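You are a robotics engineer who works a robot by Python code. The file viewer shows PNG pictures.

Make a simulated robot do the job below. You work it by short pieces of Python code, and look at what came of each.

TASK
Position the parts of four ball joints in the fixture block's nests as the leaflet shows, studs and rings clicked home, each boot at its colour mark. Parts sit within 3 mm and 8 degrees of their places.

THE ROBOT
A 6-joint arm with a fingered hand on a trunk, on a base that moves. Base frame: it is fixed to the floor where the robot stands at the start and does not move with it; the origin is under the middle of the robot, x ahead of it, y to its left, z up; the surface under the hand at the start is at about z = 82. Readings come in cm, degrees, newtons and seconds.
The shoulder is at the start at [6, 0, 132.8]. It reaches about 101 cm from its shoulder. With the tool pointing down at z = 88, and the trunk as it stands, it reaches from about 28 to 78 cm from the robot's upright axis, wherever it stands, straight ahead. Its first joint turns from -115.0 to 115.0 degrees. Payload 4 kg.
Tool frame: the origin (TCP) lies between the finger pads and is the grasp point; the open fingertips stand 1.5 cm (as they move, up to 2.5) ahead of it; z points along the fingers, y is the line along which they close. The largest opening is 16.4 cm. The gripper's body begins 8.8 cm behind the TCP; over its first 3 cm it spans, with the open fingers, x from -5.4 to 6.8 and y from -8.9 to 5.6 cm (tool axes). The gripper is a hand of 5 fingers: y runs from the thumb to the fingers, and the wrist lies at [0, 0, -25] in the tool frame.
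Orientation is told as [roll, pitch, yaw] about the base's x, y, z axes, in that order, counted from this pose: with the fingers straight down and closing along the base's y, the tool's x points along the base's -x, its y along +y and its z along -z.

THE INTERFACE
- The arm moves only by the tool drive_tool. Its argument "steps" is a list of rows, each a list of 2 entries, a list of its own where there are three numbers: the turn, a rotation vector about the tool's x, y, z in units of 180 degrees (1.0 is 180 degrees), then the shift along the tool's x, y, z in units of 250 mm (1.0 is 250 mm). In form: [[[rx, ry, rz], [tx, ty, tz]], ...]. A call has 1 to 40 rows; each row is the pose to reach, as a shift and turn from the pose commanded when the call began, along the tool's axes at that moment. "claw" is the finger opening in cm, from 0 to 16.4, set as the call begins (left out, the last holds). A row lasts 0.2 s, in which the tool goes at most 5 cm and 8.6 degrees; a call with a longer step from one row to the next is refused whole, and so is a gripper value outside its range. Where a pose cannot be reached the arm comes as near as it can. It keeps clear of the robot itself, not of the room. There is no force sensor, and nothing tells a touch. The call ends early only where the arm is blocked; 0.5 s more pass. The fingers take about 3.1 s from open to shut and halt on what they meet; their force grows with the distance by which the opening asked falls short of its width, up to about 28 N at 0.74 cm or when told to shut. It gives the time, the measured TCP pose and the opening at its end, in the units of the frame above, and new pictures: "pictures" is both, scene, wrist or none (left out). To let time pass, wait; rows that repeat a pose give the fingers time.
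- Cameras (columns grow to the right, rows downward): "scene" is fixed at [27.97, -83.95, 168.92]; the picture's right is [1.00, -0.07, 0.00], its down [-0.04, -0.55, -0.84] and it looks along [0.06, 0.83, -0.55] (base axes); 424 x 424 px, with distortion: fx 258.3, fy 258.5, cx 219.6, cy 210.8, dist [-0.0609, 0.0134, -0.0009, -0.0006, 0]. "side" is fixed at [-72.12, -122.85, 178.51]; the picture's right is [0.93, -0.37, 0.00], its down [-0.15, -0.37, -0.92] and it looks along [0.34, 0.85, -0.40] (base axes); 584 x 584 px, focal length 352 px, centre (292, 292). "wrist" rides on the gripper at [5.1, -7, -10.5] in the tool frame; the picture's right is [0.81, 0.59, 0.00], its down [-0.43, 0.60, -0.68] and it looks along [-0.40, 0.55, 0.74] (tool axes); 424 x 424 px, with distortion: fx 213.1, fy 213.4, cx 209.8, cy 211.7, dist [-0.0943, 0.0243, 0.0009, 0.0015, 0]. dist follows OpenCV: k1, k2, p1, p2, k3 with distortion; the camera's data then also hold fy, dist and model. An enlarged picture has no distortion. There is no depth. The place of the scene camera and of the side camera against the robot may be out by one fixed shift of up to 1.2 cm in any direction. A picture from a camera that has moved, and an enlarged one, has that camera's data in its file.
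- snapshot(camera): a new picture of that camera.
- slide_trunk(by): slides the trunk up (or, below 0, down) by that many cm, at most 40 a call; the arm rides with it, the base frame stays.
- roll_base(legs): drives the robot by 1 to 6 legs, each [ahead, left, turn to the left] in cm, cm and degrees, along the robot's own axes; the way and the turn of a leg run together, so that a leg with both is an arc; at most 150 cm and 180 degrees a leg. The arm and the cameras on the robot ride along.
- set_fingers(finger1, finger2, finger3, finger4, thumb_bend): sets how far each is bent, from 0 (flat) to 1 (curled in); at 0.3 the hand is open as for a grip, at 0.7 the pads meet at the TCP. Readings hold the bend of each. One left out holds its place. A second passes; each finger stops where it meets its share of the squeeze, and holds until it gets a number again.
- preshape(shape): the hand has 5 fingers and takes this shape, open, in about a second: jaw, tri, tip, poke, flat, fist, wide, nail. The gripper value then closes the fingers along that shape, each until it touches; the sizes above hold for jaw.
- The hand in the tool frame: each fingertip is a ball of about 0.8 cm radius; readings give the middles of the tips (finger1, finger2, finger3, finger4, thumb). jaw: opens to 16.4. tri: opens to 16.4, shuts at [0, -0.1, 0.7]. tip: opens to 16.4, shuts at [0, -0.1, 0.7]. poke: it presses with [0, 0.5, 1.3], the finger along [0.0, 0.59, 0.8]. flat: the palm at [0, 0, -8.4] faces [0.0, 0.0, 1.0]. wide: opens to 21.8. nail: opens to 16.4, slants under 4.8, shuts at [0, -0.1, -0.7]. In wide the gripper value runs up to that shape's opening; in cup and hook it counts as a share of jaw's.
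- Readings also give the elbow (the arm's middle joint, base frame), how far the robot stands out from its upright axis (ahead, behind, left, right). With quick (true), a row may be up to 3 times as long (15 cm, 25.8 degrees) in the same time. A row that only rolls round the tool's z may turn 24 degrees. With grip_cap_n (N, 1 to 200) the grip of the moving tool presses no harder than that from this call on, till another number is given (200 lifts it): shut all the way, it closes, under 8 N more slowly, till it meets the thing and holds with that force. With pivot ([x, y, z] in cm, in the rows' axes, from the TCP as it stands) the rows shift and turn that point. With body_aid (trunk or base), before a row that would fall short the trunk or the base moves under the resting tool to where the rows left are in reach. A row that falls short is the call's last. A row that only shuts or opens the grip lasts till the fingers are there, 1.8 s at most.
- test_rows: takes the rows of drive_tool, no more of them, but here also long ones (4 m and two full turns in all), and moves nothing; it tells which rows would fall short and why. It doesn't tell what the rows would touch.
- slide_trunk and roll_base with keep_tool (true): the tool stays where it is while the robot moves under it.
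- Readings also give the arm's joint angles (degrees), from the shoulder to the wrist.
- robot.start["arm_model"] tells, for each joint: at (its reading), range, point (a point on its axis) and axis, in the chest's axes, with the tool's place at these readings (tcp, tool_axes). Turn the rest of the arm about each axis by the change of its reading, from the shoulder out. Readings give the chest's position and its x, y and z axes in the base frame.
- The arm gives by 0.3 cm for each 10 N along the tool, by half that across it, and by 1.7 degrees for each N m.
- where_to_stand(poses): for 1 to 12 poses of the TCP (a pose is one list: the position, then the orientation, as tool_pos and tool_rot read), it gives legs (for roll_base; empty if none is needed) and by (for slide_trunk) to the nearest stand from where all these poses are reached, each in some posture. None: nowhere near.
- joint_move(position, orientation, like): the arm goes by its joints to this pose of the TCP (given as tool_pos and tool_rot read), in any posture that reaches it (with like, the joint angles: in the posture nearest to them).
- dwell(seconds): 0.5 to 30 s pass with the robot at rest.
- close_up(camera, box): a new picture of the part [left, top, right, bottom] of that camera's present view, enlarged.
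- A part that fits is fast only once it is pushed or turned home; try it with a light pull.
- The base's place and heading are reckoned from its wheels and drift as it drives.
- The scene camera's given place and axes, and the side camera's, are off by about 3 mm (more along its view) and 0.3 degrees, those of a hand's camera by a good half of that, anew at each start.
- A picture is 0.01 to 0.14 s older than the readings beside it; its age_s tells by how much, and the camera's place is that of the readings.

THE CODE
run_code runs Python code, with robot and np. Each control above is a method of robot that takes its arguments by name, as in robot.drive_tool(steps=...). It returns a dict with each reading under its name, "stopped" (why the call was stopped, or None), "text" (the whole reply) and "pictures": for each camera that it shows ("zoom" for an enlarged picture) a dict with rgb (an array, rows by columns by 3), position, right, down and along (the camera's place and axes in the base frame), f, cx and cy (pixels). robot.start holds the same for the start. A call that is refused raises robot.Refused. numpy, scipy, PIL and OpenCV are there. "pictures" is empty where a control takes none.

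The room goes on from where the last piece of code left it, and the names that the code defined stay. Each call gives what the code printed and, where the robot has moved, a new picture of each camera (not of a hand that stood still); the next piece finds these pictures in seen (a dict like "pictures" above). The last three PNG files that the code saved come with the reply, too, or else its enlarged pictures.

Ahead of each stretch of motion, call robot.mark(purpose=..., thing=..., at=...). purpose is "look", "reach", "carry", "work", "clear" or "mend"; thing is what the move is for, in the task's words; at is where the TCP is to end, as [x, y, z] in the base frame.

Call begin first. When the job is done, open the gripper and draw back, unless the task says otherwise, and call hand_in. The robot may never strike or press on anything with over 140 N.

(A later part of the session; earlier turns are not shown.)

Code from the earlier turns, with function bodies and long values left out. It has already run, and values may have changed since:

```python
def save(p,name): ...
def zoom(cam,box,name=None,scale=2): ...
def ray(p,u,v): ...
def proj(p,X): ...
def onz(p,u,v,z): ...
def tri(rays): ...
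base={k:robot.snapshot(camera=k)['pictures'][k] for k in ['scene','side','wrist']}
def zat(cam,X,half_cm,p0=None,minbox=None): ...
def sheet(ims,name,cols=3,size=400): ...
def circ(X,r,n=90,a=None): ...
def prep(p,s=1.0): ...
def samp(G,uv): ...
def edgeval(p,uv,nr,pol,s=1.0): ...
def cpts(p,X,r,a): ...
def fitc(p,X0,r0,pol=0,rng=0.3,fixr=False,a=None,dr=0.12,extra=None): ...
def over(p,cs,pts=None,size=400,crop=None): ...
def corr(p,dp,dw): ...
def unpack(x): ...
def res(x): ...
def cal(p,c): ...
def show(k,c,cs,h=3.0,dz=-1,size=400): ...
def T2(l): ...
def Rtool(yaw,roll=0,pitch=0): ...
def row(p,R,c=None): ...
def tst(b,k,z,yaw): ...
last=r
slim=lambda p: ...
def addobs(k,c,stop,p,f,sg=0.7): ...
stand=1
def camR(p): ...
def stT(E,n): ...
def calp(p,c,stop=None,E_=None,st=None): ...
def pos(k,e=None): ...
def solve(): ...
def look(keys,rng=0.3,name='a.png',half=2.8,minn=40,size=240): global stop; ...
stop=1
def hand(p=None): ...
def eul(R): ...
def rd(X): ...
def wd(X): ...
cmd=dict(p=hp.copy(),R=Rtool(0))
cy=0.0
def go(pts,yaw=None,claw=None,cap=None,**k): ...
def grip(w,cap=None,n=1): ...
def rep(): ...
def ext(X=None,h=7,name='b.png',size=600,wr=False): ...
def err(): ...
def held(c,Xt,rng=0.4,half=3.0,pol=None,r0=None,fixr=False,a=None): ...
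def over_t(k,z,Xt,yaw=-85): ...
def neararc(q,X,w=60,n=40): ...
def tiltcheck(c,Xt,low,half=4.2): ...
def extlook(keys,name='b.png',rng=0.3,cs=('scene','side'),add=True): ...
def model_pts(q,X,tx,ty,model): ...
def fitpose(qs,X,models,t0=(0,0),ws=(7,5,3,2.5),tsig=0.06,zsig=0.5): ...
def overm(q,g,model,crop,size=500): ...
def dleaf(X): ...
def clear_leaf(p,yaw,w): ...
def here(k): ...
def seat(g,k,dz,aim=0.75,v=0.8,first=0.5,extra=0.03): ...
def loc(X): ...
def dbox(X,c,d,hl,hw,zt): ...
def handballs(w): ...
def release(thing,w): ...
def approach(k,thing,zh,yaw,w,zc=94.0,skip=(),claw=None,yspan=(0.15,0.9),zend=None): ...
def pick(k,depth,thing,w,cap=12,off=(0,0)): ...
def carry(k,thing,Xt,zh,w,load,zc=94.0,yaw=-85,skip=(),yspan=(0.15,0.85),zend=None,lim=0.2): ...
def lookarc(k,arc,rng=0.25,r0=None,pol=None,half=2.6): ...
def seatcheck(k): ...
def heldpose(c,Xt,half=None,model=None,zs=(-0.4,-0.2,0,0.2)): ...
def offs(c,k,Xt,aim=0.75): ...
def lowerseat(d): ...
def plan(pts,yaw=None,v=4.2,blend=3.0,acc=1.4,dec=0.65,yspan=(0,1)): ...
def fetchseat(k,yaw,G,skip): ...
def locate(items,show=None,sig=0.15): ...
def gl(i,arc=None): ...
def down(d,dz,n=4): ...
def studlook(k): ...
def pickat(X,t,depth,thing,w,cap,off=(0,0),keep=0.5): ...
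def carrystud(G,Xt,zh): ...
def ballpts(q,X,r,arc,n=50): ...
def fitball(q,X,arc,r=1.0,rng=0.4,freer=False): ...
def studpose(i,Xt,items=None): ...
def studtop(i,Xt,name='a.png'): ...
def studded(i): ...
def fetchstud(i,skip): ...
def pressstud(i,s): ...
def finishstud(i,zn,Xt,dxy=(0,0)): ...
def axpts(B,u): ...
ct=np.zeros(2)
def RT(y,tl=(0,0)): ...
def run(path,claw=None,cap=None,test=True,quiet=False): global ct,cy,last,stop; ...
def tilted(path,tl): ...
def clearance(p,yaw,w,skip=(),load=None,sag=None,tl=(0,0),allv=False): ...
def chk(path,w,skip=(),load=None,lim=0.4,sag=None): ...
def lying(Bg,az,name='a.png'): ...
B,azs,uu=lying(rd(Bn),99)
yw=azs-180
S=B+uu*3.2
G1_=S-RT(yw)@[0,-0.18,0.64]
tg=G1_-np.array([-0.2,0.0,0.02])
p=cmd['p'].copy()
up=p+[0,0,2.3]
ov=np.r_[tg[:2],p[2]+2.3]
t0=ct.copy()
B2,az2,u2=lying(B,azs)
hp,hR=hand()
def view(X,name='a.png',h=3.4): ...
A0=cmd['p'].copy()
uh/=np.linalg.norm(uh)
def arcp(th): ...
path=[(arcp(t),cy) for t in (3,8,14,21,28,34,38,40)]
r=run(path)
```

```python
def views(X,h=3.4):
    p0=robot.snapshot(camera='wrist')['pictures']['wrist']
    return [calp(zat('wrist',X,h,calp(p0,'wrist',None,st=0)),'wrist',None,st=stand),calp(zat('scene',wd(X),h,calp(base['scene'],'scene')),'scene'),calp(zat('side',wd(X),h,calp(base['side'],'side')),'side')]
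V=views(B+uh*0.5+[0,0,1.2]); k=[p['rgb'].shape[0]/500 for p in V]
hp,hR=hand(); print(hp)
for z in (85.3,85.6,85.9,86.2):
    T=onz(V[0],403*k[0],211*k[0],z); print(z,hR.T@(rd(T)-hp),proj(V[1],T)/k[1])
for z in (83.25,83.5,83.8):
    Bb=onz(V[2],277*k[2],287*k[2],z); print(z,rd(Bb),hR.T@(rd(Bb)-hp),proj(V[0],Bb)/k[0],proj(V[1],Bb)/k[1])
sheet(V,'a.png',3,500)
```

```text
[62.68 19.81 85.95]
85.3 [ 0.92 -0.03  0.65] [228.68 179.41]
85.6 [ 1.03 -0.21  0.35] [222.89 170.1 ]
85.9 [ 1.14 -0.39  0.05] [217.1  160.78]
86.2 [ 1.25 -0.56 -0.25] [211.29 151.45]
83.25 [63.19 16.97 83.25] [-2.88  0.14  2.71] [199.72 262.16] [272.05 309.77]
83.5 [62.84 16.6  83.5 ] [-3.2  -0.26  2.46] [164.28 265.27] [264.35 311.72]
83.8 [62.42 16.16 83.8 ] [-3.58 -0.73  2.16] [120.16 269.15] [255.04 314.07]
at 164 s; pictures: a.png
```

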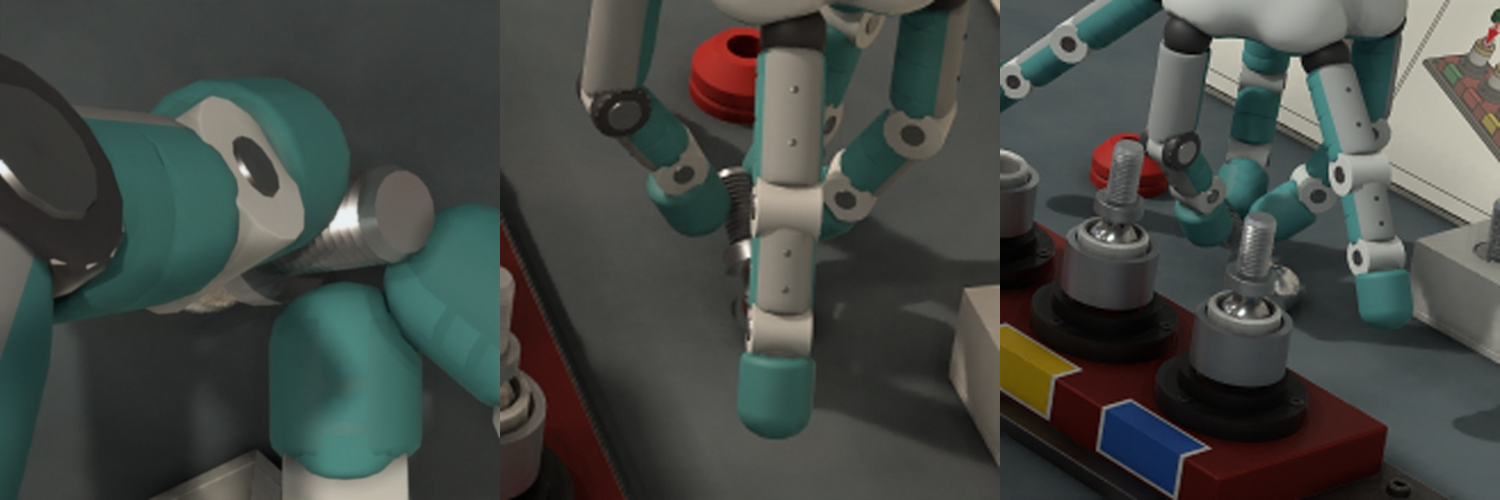

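```python
def studmodel(B,a):
    a=a/np.linalg.norm(a); e1=np.cross(a,[0.3,1,0.1]); e1/=np.linalg.norm(e1); e2=np.cross(a,e1); t=np.linspace(0,2*np.pi,28,endpoint=False)
    return np.concatenate([B+a*s+r*(np.cos(t)[:,None]*e1+np.sin(t)[:,None]*e2) for s,r in ((4.35,0.49),(2.05,0.95),(1.55,0.95))])
def drawstud(V,B,T,name='a.png',h=2.8):
    M=(B+T)/2; sheet([over(q,[],np.r_[proj(q,studmodel(B,T-B)),ballpts(q,B,1.0,(0,350),30)[0]],500,(M,h)) for q in V],name,3,500)
V=views(B+uh*0.6+[0,0,1.0],2.9)
Bw=wd([63.1,17.3,83.25]); Tw=onz(calp(V[0],'wrist',None) if False else V[0],*proj(V[0],wd(hp+hR@[0.92,-0.03,0.65])),85.55)
print(np.linalg.norm(Tw-Bw)); drawstud(V,Bw,Tw)
```

```text
4.246404178906476
at 164 s; pictures: a.png
```

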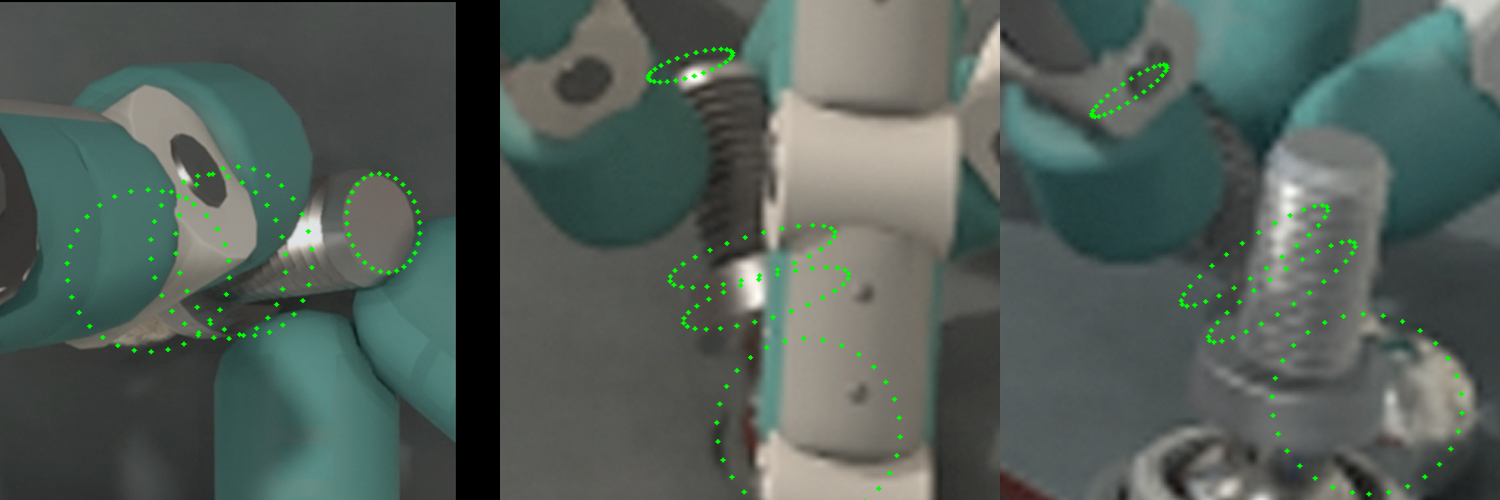

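```python
A1=cmd['p'].copy()
def arc2(th,t0=27,L=3.8): a,b=np.radians(th),np.radians(t0); return A1+uh*(L*(np.cos(a)-np.cos(b))-1.05*(a-b))+[0,0,0.95*L*(np.sin(a)-np.sin(b))]
path=[(arc2(t),cy) for t in (30,36,43,49,53,55)]; chk(path,1.2,sag=True,lim=0.1)
r=run(path,cap=2.0); print(r['fingertips'])
hp,hR=hand(); V=views(hp+[0,-0.8,-2.0],2.9); sheet(V,'a.png',3,500)
```

```text
least clearance (3.04, 'block') at 0 of 6
t 165.5 n 6 cmd [63.15 17.83 87.17] err [-0.14  0.12  0.17] rot [ -0.11  -0.07 -82.45] w 0.0 
[[10.97, -3.64, -0.82], [0.6, 0.51, 1.03], [-0.68, 0.53, 0.86], [-11.21, -3.58, -0.95], [-0.02, -0.58, 0.69]]
at 169 s; pictures: scene, wrist, side, a.png
```

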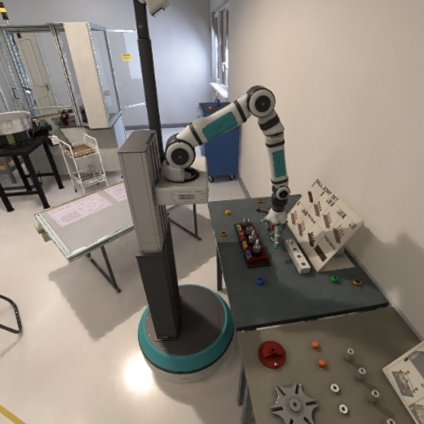

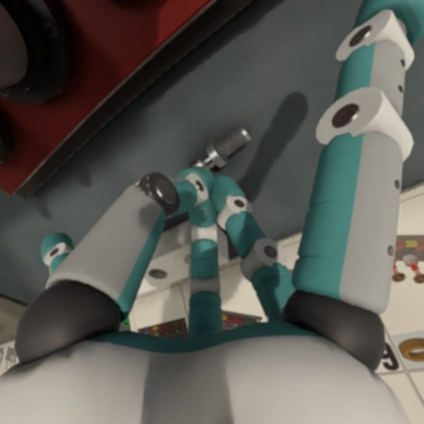

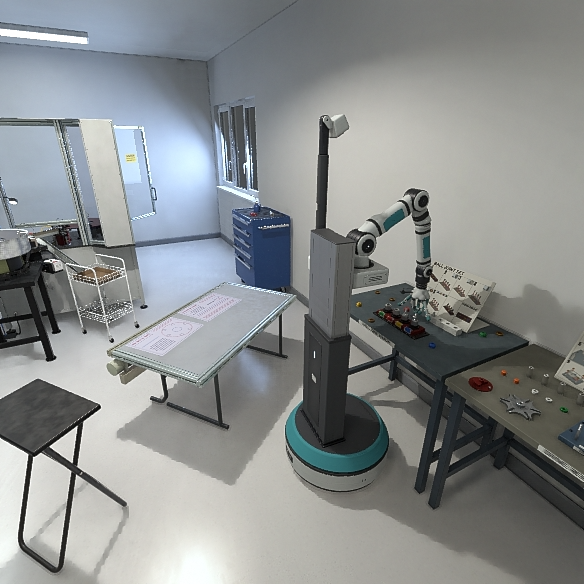

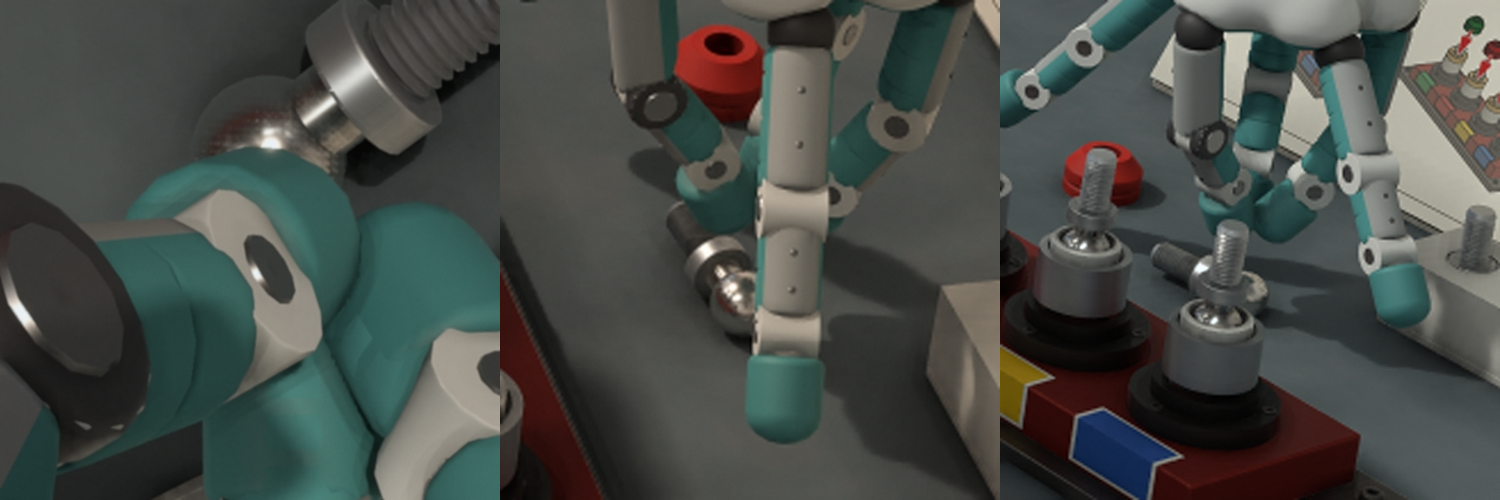

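```python
print(last['text'])
B,azs,uu=lying(np.array([62.7,17.8,83.25]),108)
q=calp(zat('scene',wd(B+uu*2),4),'scene'); qs=calp(zat('side',wd(B+uu*2),4),'side')
sheet([over(x,[],np.r_[proj(x,studmodel(wd(B),uu)),ballpts(x,wd(B),1.0,(0,350),30)[0]],500,(wd(B+uu*2),3.5)) for x in (q,qs)],'b.png',2,500)
```

```text
t: 165.5
tool_pos: [63.0, 17.85, 87.25]
tool_rot: [-0.3, -0.1, -82.5]
width: 0.0
shape: tri
bend: [0.03, 0.67, 0.68, 0.0, 0.7]
fingertips: [[10.97, -3.64, -0.82], [0.6, 0.51, 1.03], [-0.68, 0.53, 0.86], [-11.21, -3.58, -0.95], [-0.02, -0.58, 0.69]]
joint angles: [-3.0, 53.2, 0.0, 113.5, -0.1, 13.5, -4.4]
elbow: [49.96, 16.95, 150.82]
joints allow a turn about the tool's z of: [180.0, -170.0]
trunk travel left (down, up): [-85.6, 13.4]
robot x, y, heading: [12.86, 15.33, -0.4]
stands out: [55.5, 32.1, 30.8, 30.8]
chest position: [13.49, 15.52, 132.78]
chest axes: [[1.0, 0.0001, -0.0017], [-0.0001, 1.0, -0.001], [0.0017, 0.001, 1.0]]
ball [63.31 18.14 83.25] 7 azimuth (np.float64(121.5), -0.06)
at 174 s; pictures: a.png, b.png
```

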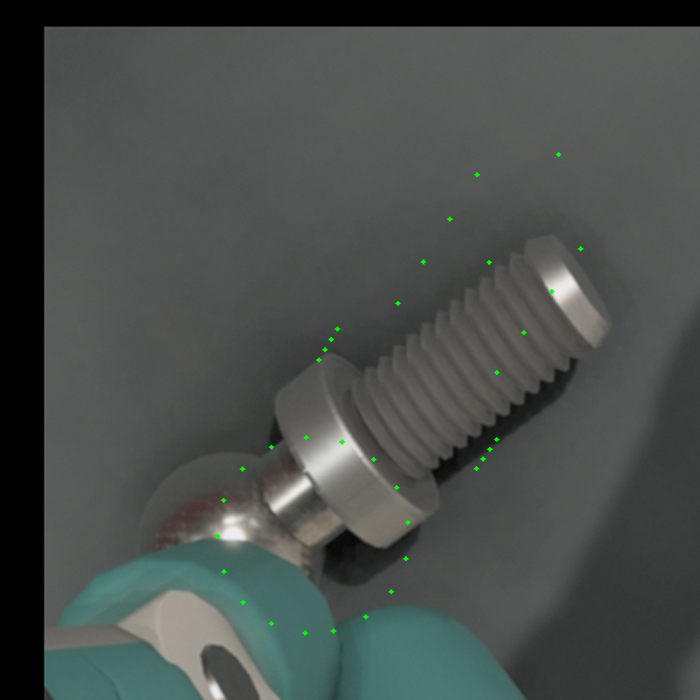

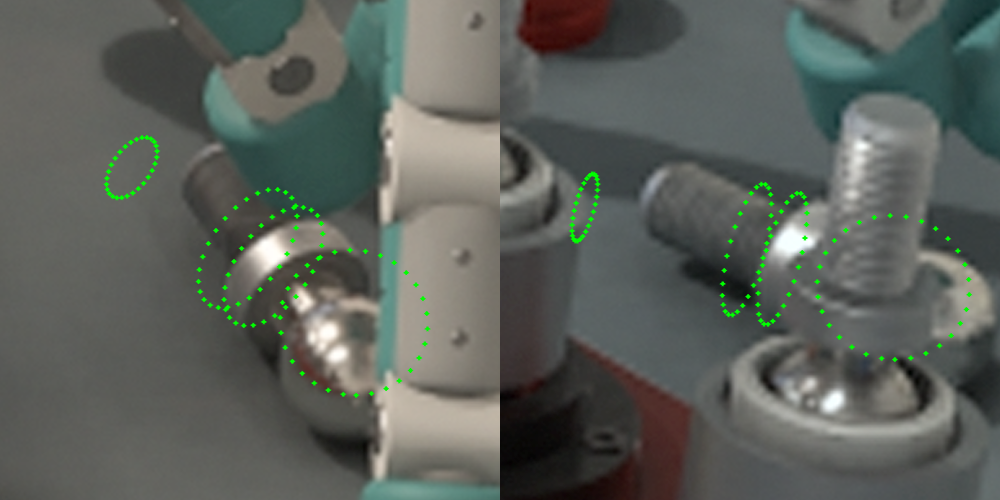

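```python
def lying(Bg,az,name='a.png',arc=(-175,175)):
    p0=robot.snapshot(camera='wrist')['pictures']['wrist']; q0=calp(p0,'wrist',None,st=0); a=np.radians(az); uu=np.array([np.cos(a),np.sin(a),0])
    r=robot.close_up(camera='wrist',box=(np.tile(proj(q0,Bg+uu*1.9),2)+np.array([-1,-1,1,1])*3.6*213/np.linalg.norm(Bg-q0['position'])).tolist()); q=calp(r['pictures']['zoom'],'wrist',None,st=0)
    def lines(B,az):
        a=np.radians(az); uu=np.array([np.cos(a),np.sin(a),-0.025]); U=[];N=[]
        for r_,s0,s1,m in ((0.58,2.5,4.2,16),(0.95,1.6,2.0,8)):
            S=B+np.linspace(s0,s1,m)[:,None]*uu
            for sg in (1,-1):
                w=np.cross(uu,S.mean(0)-q['position']); w/=np.linalg.norm(w); uv=proj(q,S+sg*r_*w); n=proj(q,S[4]+sg*w)-proj(q,S[4]); U.append(uv); N.append(np.tile(n/np.linalg.norm(n),(m,1)))
        ub,nb,_,_=ballpts(q,B,1.0,arc,48); U.append(ub); N.append(nb)
        return np.concatenate(U),np.concatenate(N)
    x=np.r_[Bg[:2],az]
    for st_,n_,sm in ((0.12,6,3.0),(0.03,4,1.3)):
        best=(-1,)
        for da in np.arange(-n_,n_+1)*st_*17:
            U,N=lines(np.r_[x[:2],83.25],x[2]+da); c0=proj(q,np.r_[x[:2],83.25]+uu*1.5)
            for dx in np.arange(-n_,n_+1)*st_:
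                for dy in np.arange(-n_,n_+1)*st_:
                    s=np.sqrt(np.minimum(edgeval(q,U+proj(q,np.r_[x[:2]+[dx,dy],83.25]+uu*1.5)-c0,N,0,sm),6)).mean()
                    if s>best[0]: best=(s,x+[dx,dy,da])
        x=best[1]
    B=np.r_[x[:2],83.25]; a=np.radians(x[2]); uu=np.array([np.cos(a),np.sin(a),-0.025]); print('ball',B,'azimuth %.1f'%x[2],r['text'].split('\n')[0])
    im=over(q,[],np.r_[lines(B,x[2])[0][::3],proj(q,np.array([B+uu*s for s in (3.3,4.35)]))],600,(Bg+uu*1.9,3.4))
    if name: sheet([im],name,1,600)
    return B,x[2],uu
B,azs,uu=lying(np.array([63.1,17.1,83.25]),104,'a.png')
import time; time.sleep(1.0)
B,azs,uu=lying(B,azs,'b.png')
```

```text
ball [63.76 17.04 83.25] azimuth 111.1 4.58 times; it has an f, cx and cy of its own
ball [63.55 17.01 83.25] azimuth 109.6 4.68 times; it has an f, cx and cy of its own
at 179 s; pictures: a.png, b.png
```

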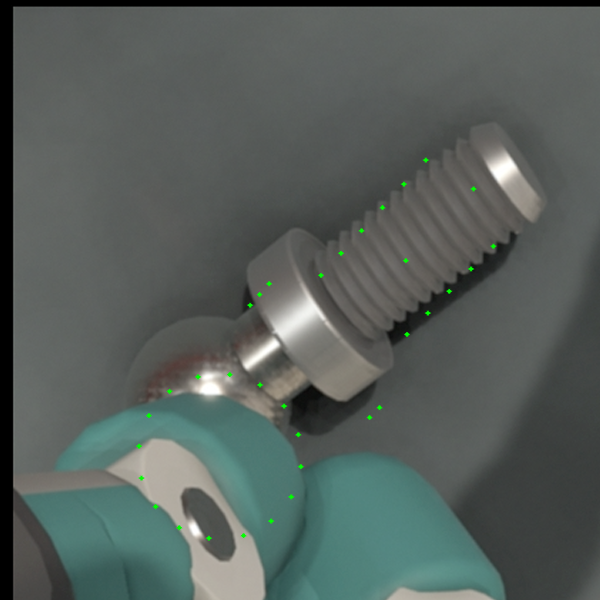

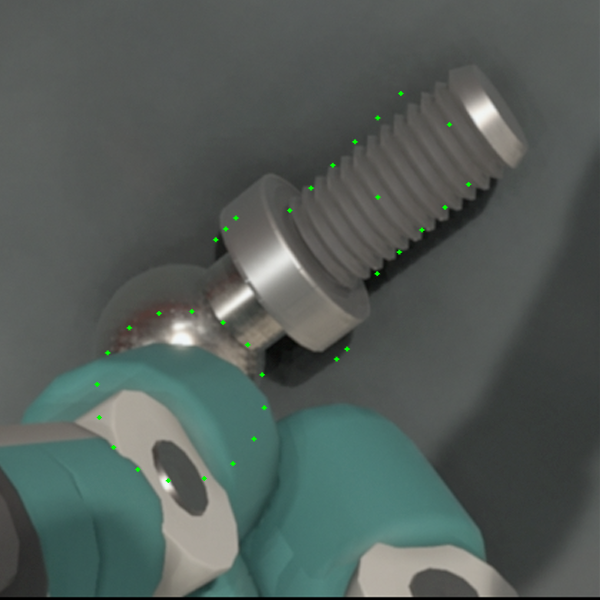

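```python
robot.mark(purpose='mend',thing='dropped stud',at=[63.1,17.4,83.75])
path=chk(plan([[63.3,17.4,86.3]],-94),3.1,lim=0.2); path=path+[path[-1]]
r=run(path,claw=3.1,cap=6)
B,azs,uu=lying(np.array([63.1,17.4,83.25]),104,'a.png')
```

```text
least clearance (1.66, 'rack') at 2 of 3
t 181.5 n 4 cmd [63.3 17.4 86.3] err [-0.12  0.08  0.17] rot [ -0.04  -0.28 -94.11] w 3.09 
ball [63.01 17.31 83.25] azimuth 101.5 4.29 times; it has an f, cx and cy of its own
at 181 s; pictures: scene, wrist, side, a.png
```

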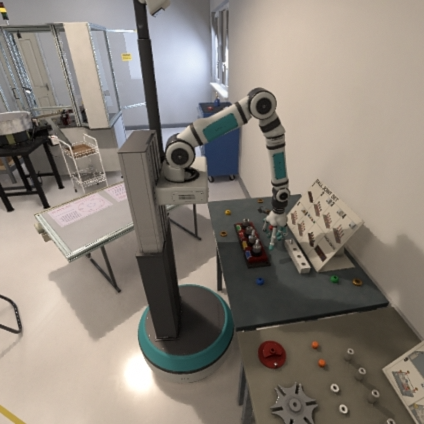

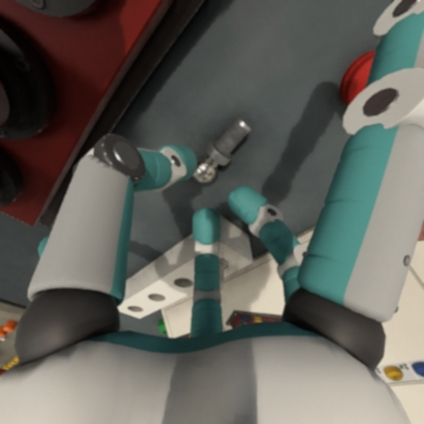

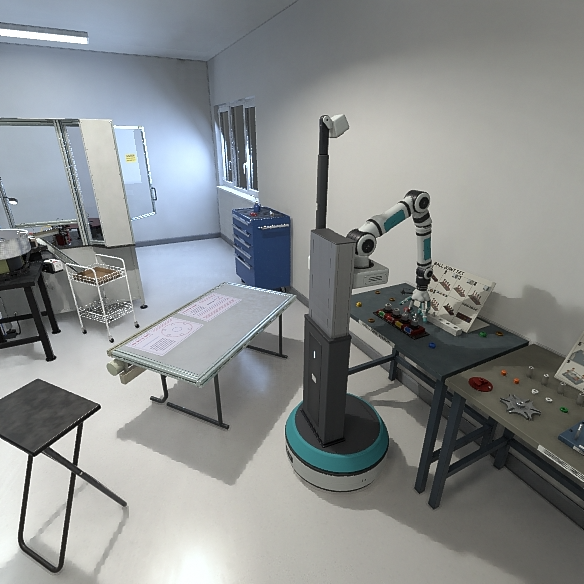

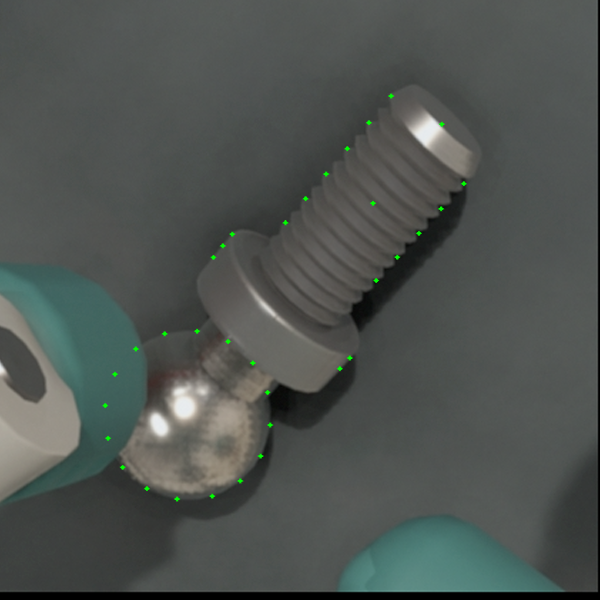

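```python
G2_=B+[0,0,-0.15+0.66]; tg=G2_-np.array([-0.15,0.04,0.02])
print(clearance(G2_,-96,3.1,allv=True),clearance(G2_,-96,1.8,sag=True,allv=True))
for k in ('T1','T2','T3'):
    X=rd(pos(k)); print(k,[(y,clearance([X[0],X[1],87.1],y,2.8,sag=True,skip=['rack'])) for y in (-100,-95,-90,-85)])
robot.mark(purpose='mend',thing='dropped stud',at=G2_.tolist())
go([tg+[0,0,1.3],tg],-96,v=1.2)
r=grip(0,cap=6); print(r['fingertips'])
B2,az2,u2=lying(B,azs,'a.png',arc=(-175,175)); hp,hR=hand(); Bt=hR.T@(B2-hp); print(Bt)
```

```text
[(0.77, 'rack'), (0.9, 'block'), (1.02, 'plate')] [(0.9, 'block'), (1.0, 'plate'), (1.07, 'rack')]
T1 [(-100, (1.58, 'T4')), (-95, (2.0, 'T4')), (-90, (2.7, 'T4')), (-85, (3.55, 'T4'))]
T2 [(-100, (-0.8, 'T4')), (-95, (-0.15, 'T4')), (-90, (0.63, 'T4')), (-85, (1.43, 'T4'))]
T3 [(-100, (1.95, 'T4')), (-95, (2.05, 'T4')), (-90, (2.22, 'T4')), (-85, (2.44, 'T4'))]
t 182.5 n 4 cmd [63.16 17.27 83.74] err [-0.18  0.04  0.06] rot [ -0.09   0.02 -95.76] w 3.11 
t 184.0 n 1 cmd [63.16 17.27 83.74] err [-0.2   0.05  0.08] rot [ -0.09   0.02 -95.73] w 1.65 
[[10.53, -3.42, -0.4], [0.88, 1.28, 0.64], [-1.08, 1.4, 0.57], [-10.38, -3.44, -0.31], [0.0, -1.48, 0.56]]
ball [62.92 17.28 83.25] azimuth 99.9 3.74 times; it has an f, cx and cy of its own
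[-0.05 -0.04  0.57]
at 184 s; pictures: scene, wrist, side, a.png
```

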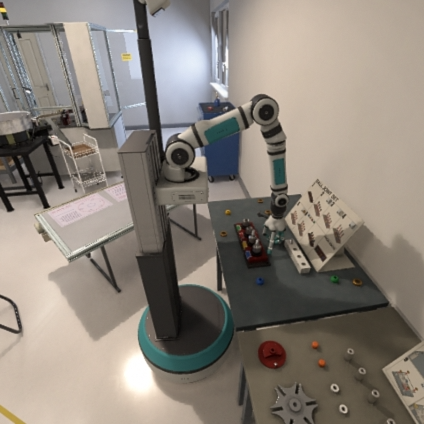

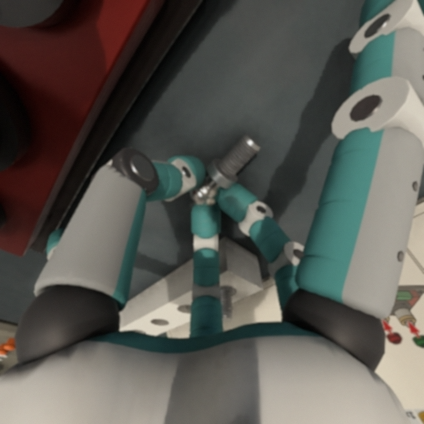

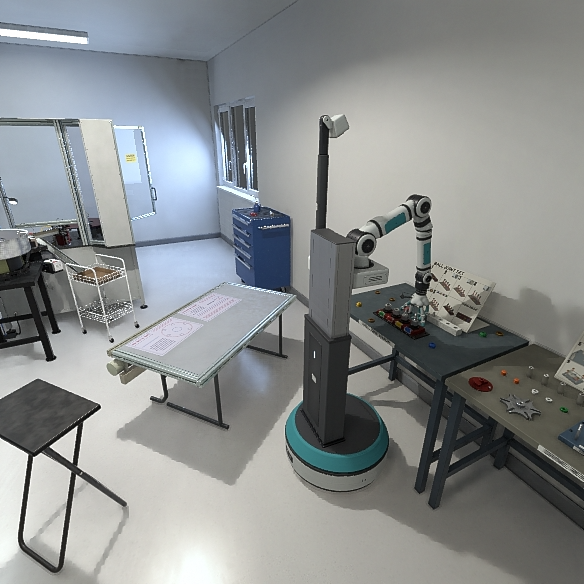

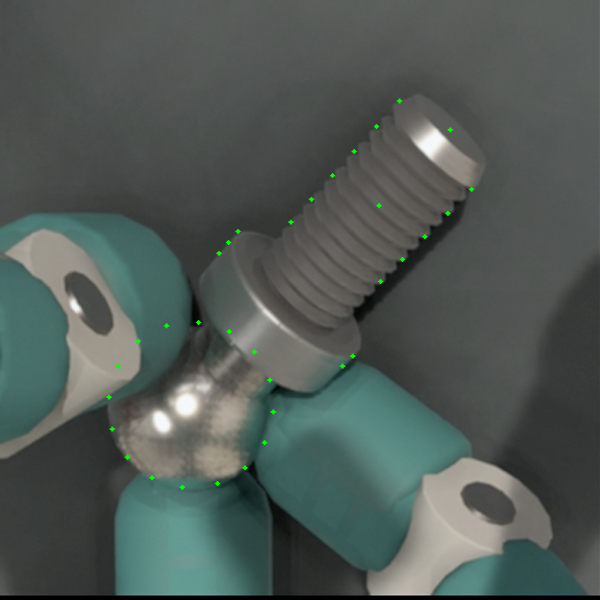

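```python
yw=-88; a=np.radians(az2+yw-cy); un=np.array([np.cos(a),np.sin(a),0]); Hh=rd(pos('T2')); Hh[2]=85.55
Gp=Hh+un*0.17+[0,0,0.98]-RT(yw)@Bt; tg=Gp-np.array([-0.08,0.0,0.08]); p=cmd['p'].copy(); print(Gp)
path=plan([[p[0],p[1],88.2],[65.5,5.0,88.3],[tg[0],tg[1],88.3],tg],yw,v=2.6,acc=0.7,dec=0.45,blend=2.5,yspan=(0.2,0.8))
chk(path,1.8,sag=True,lim=0.0,skip=['rack'])
robot.mark(purpose='mend',thing='dropped stud',at=Gp.tolist())
r=run(path); print(r['fingertips'])
view(Hh+un*1.3+[0,0,1],h=3.6)
```

```text
[71.35  2.72 87.1 ]
least clearance (0.8, 'T4') at 12 of 14
t 187.2 n 14 cmd [71.43  2.72 87.02] err [-0.05  0.01 -0.01] rot [  0.07  -0.31 -87.95] w 1.68 
[[8.95, -2.88, 0.54], [0.94, 1.17, 0.6], [-1.03, 1.45, 0.6], [-8.99, -2.84, 0.49], [0.0, -1.48, 0.56]]
at 187 s; pictures: scene, wrist, side, a.png
```

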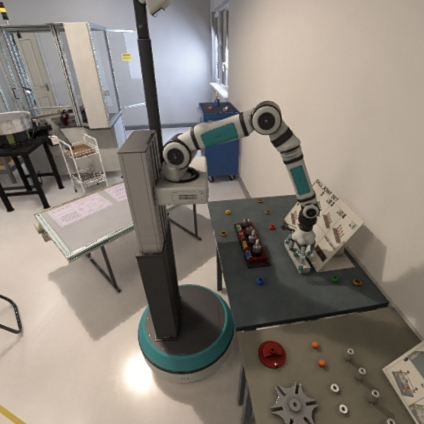

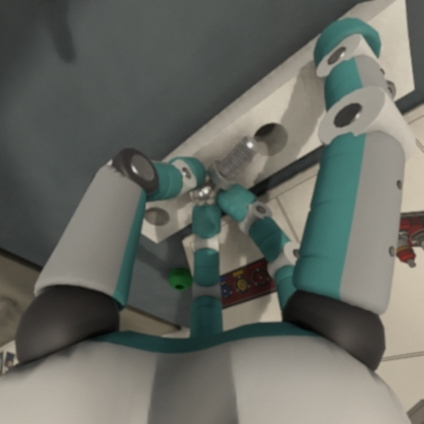

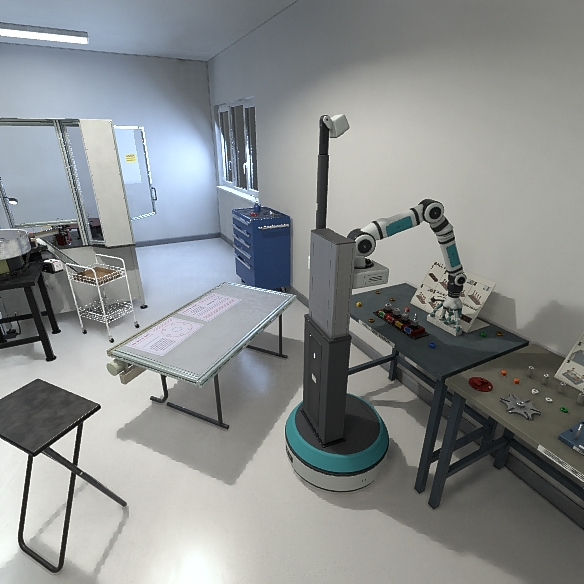

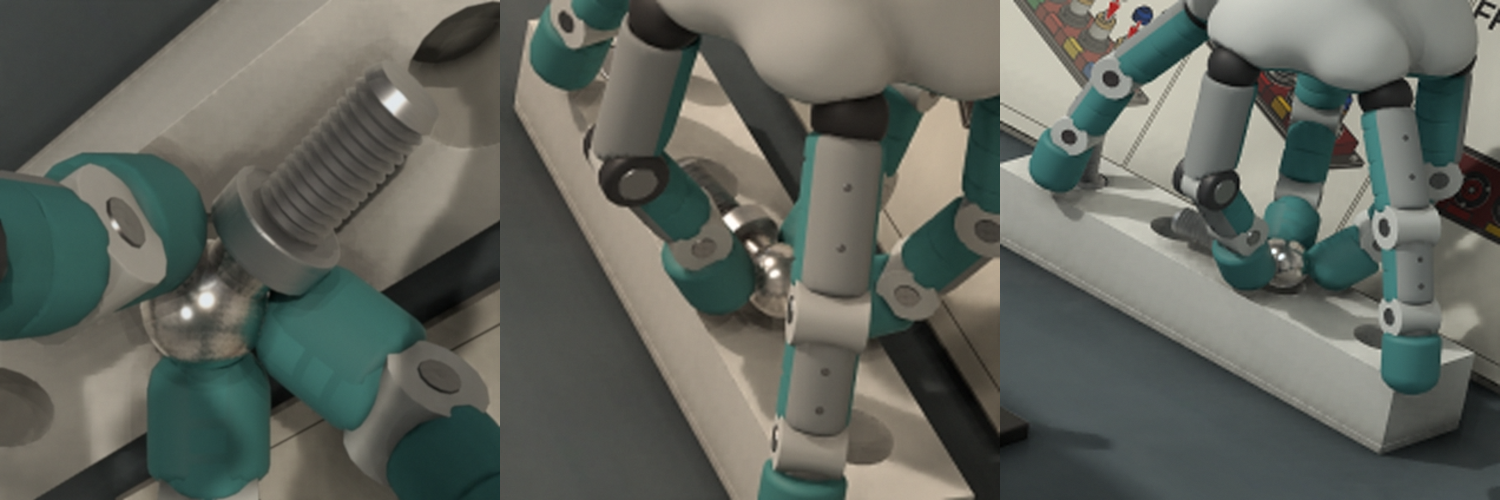

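```python
r=grip(3.3); print(r['fingertips'])
view(Hh+un*1.0+[0,0,1],h=3.6)
```

```text
t 188.9 n 1 cmd [71.43  2.72 87.02] err [-0.11 -0.02  0.  ] rot [ -0.02  -0.38 -88.03] w 3.36 
[[11.0, -3.66, -0.78], [1.43, 1.95, 0.7], [-1.43, 1.96, 0.72], [-11.26, -3.58, -1.03], [0.06, -2.4, 0.58]]
at 189 s; pictures: scene, wrist, side, a.png
```

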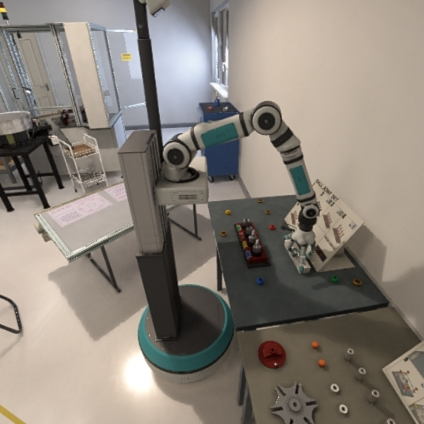

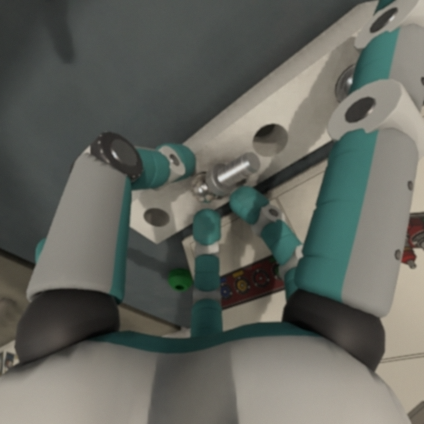

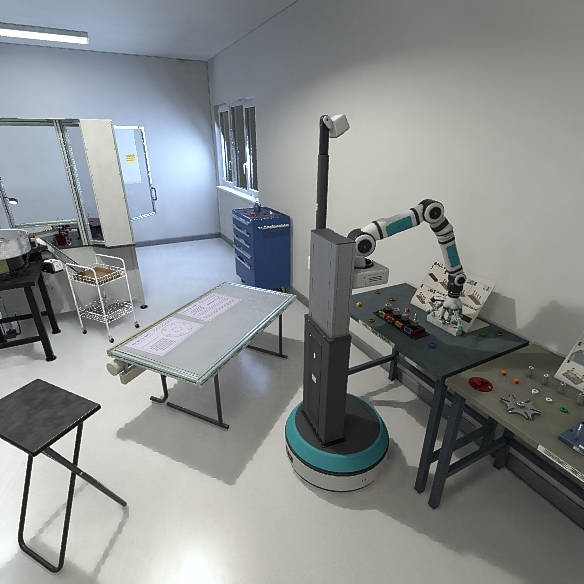

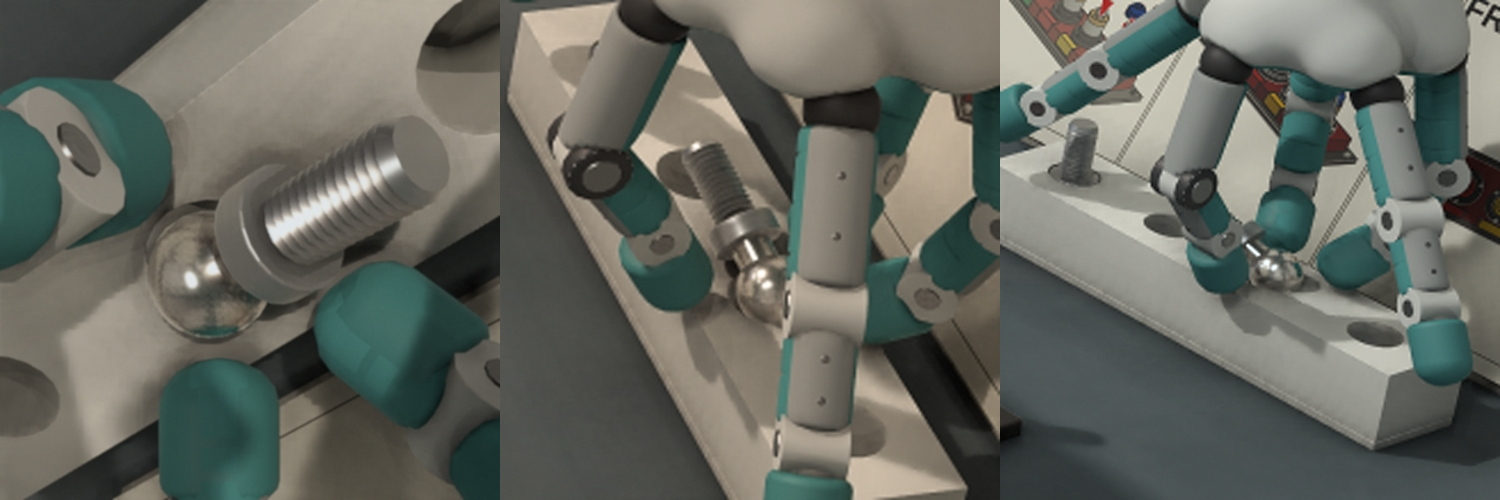

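```python
V=views(Hh+un*1.0+[0,0,1],3.6); k=[p['rgb'].shape[0]/500 for p in V]
Tw,e=tri([ray(V[0],421*k[0],156*k[0]),ray(V[1],201*k[1],148*k[1])]); print('top',Tw,e)
bw=fitball(V[0],wd(Hh)+[0,0,0.2],(-170,170),rng=0.3); bs=fitball(V[2],wd(Hh)+[0,0,0.2],(60,300),rng=0.4)
Bw,e=tri([ray(V[0],*proj(V[0],bw['X'])),ray(V[2],*proj(V[2],bs['X']))]); print('ball',Bw,e,bw['n'],bs['n'],'hole',wd(Hh))
a=Tw-Bw; print(np.linalg.norm(a),'elev',np.degrees(np.arcsin(a[2]/np.linalg.norm(a))),'az',np.degrees(np.arctan2(a[1],a[0])))
drawstud(V,Bw,Tw,h=3.2)
```

```text
top [70.08  5.92 87.61] [0.04, 0.04]
ball [71.12  2.   85.88] [0.03, 0.03] 25 24 hole [71.01  2.06 85.55]
4.408631987722301 elev 23.116840011503474 az 104.9493571717347
at 189 s; pictures: a.png
```

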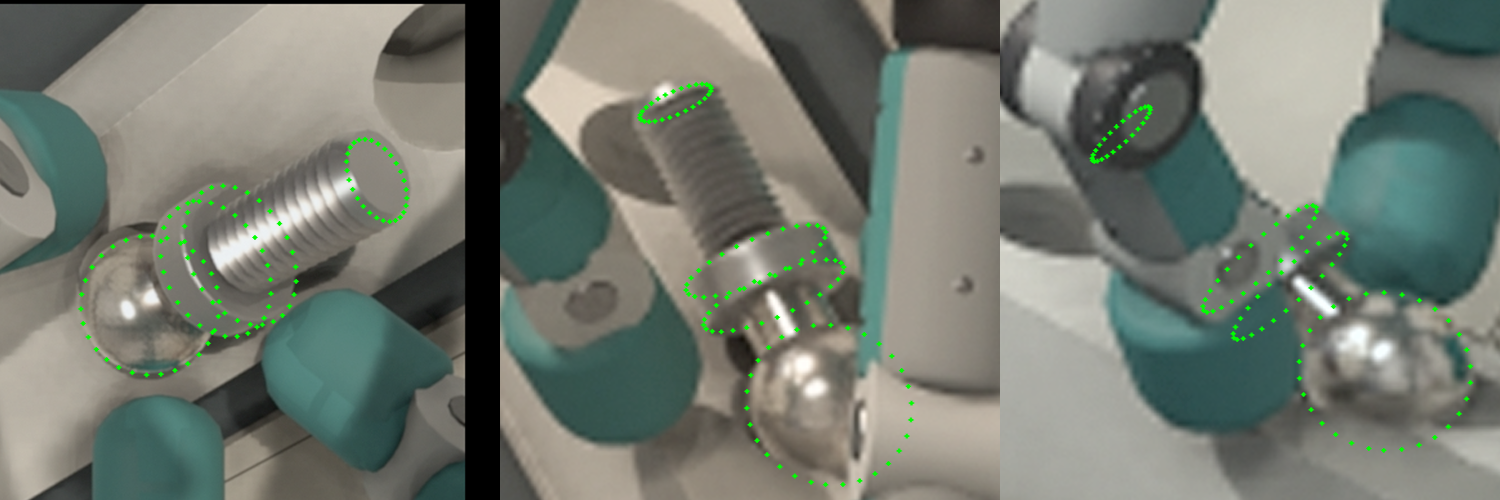

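```python
Hc=np.array([71.40,2.50,87.14])
robot.mark(purpose='mend',thing='dropped stud',at=Hc.tolist())
run([(Hc+[0.1,0.0,0],-92.5)]*2)
r=robot.set_fingers(finger1=0.5); stop+=1; print(r['fingertips'],r['bend'])
r=robot.set_fingers(finger1=0.56); stop+=1; print(r['fingertips'],r['bend'])
view(Hh+un*1.0+[0,0,1],h=3.6)
```

```text
t 189.6 n 2 cmd [71.5   2.5  87.14] err [-0.18 -0.1   0.06] rot [ -0.11  -0.12 -92.61] w 3.36 
[[10.14, -3.23, -0.21], [1.43, 1.95, 0.7], [-1.43, 1.96, 0.72], [-11.17, -3.73, -1.07], [0.06, -2.4, 0.58]] [0.16, 0.62, 0.62, 0.0, 0.61]
[[8.48, -2.77, 0.7], [1.43, 1.95, 0.7], [-1.43, 1.96, 0.72], [-11.17, -3.73, -1.07], [0.06, -2.4, 0.58]] [0.3, 0.62, 0.62, 0.0, 0.61]
at 192 s; pictures: scene, wrist, side, a.png
```

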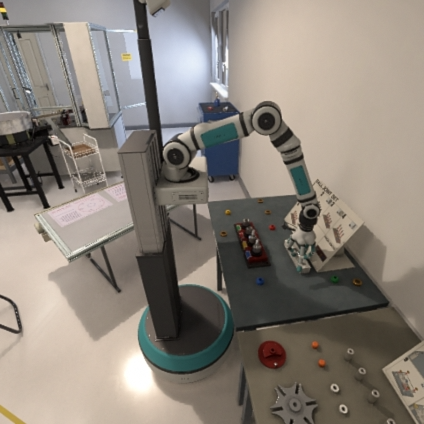

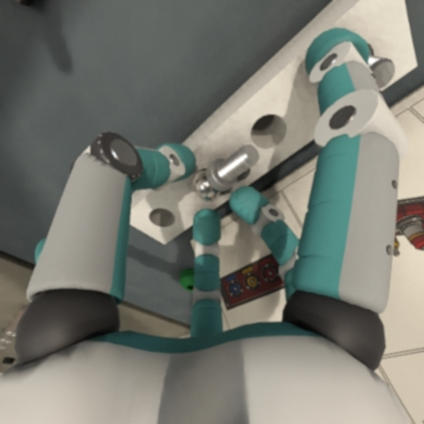

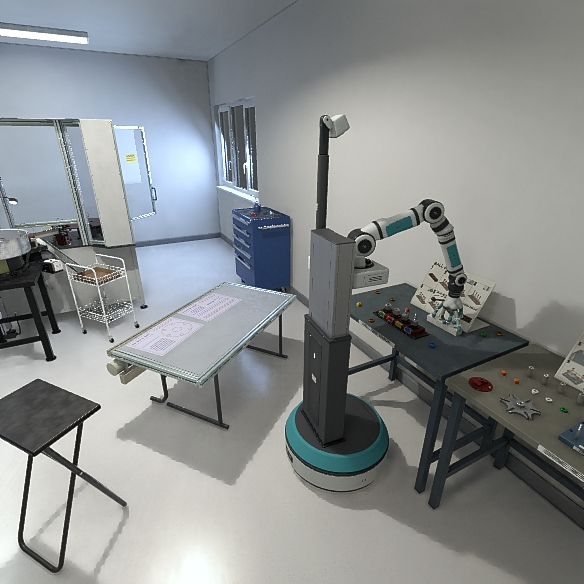

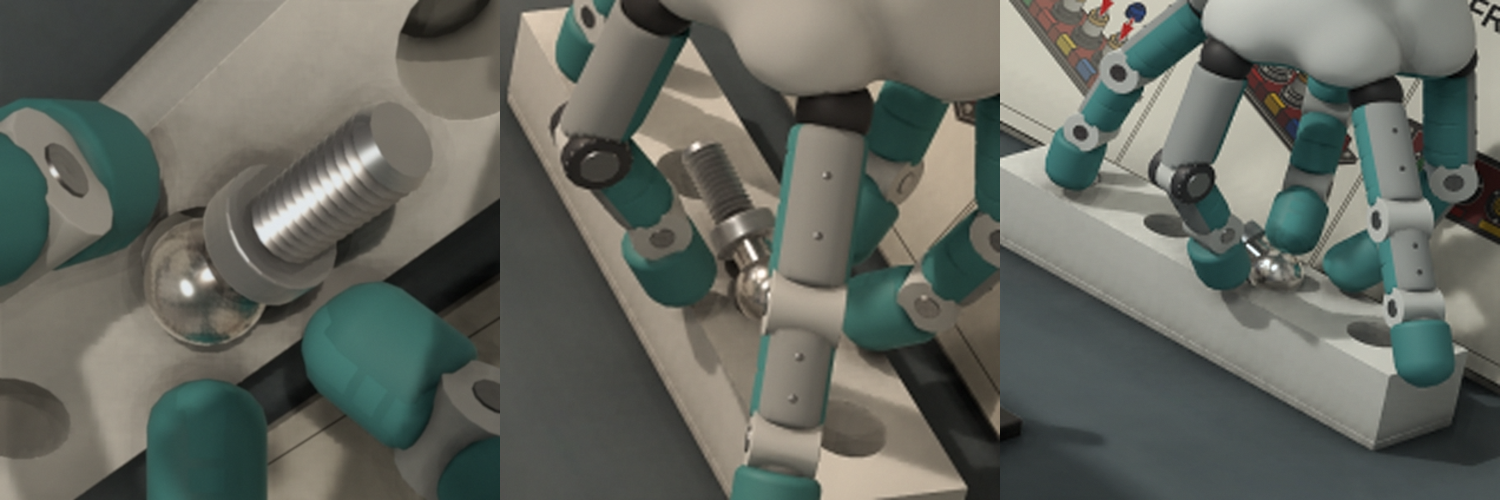

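```python
r=robot.set_fingers(finger1=0.56); stop+=1; print(r['t'],r['fingertips'][0],r['bend'])
if r['bend'][0]<0.53:
    r=robot.set_fingers(finger1=0.56); stop+=1; print(r['t'],r['fingertips'][0],r['bend'])
view(Hh+un*1.0+[0,0,1],h=3.6)
```

```text
193.5 [7.18, -2.32, 1.03] [0.37, 0.62, 0.62, 0.0, 0.61]
194.4 [7.02, -2.3, 1.1] [0.38, 0.62, 0.62, 0.0, 0.61]
at 194 s; pictures: scene, wrist, side, a.png
```

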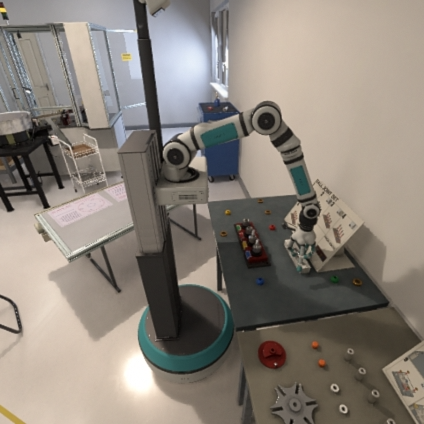

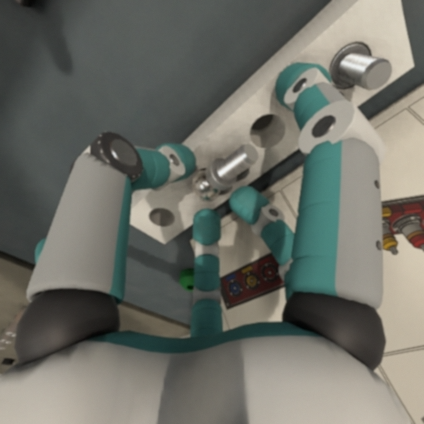

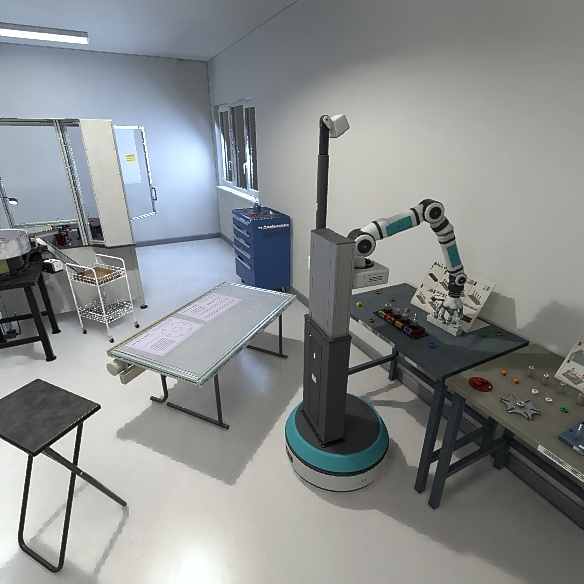

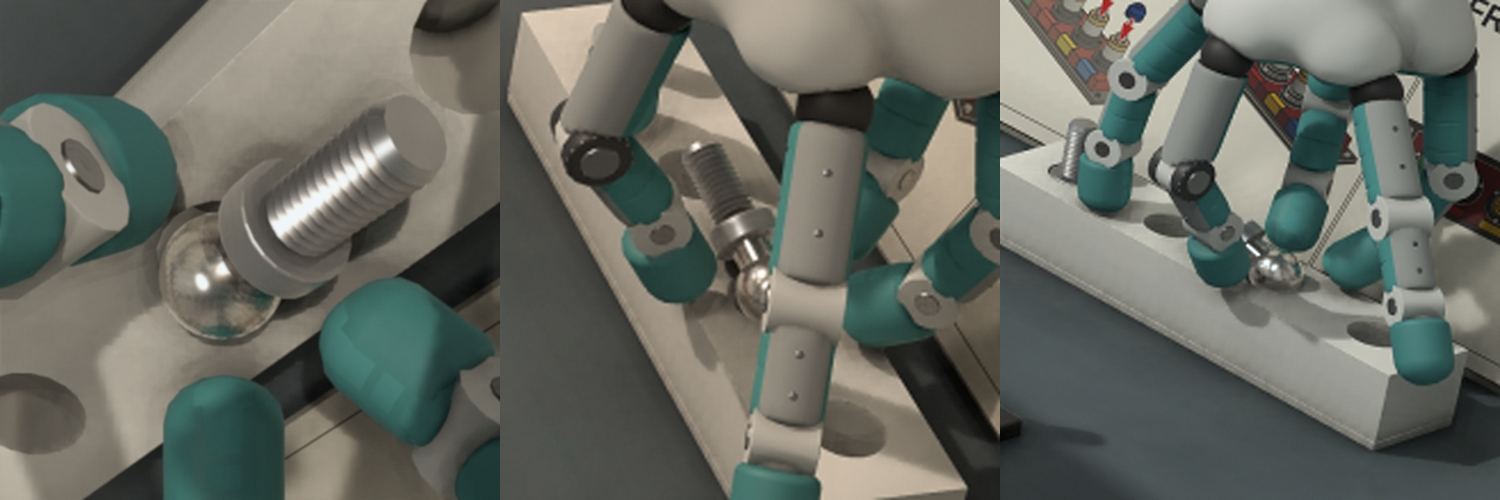

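```python
p=cmd['p'].copy(); r=run([(p+[0,0,0.45],cy),(p+[0,0,0.75],cy)]); print(r['fingertips'],r['bend'])
r=robot.set_fingers(finger1=0.47); stop+=1; print(r['t'],r['fingertips'],r['bend']); print(hand()[0])
view(Hh+un*2.0+[0,0,1],h=4)
```

```text
t 195.3 n 2 cmd [71.5   2.5  87.89] err [-0.15 -0.16  0.14] rot [ -0.05  -0.09 -92.52] w 5.42 
[[6.93, -2.25, 1.06], [1.43, 1.95, 0.7], [-1.43, 1.96, 0.72], [-11.17, -3.73, -1.07], [0.06, -2.4, 0.58]] [0.38, 0.62, 0.62, 0.0, 0.61]
196.6 [[6.8, -2.21, 0.96], [1.43, 1.95, 0.7], [-1.43, 1.96, 0.72], [-11.17, -3.73, -1.07], [0.06, -2.4, 0.58]] [0.39, 0.62, 0.62, 0.0, 0.61]
[71.35  2.37 88.03]
at 197 s; pictures: scene, wrist, side, a.png
```

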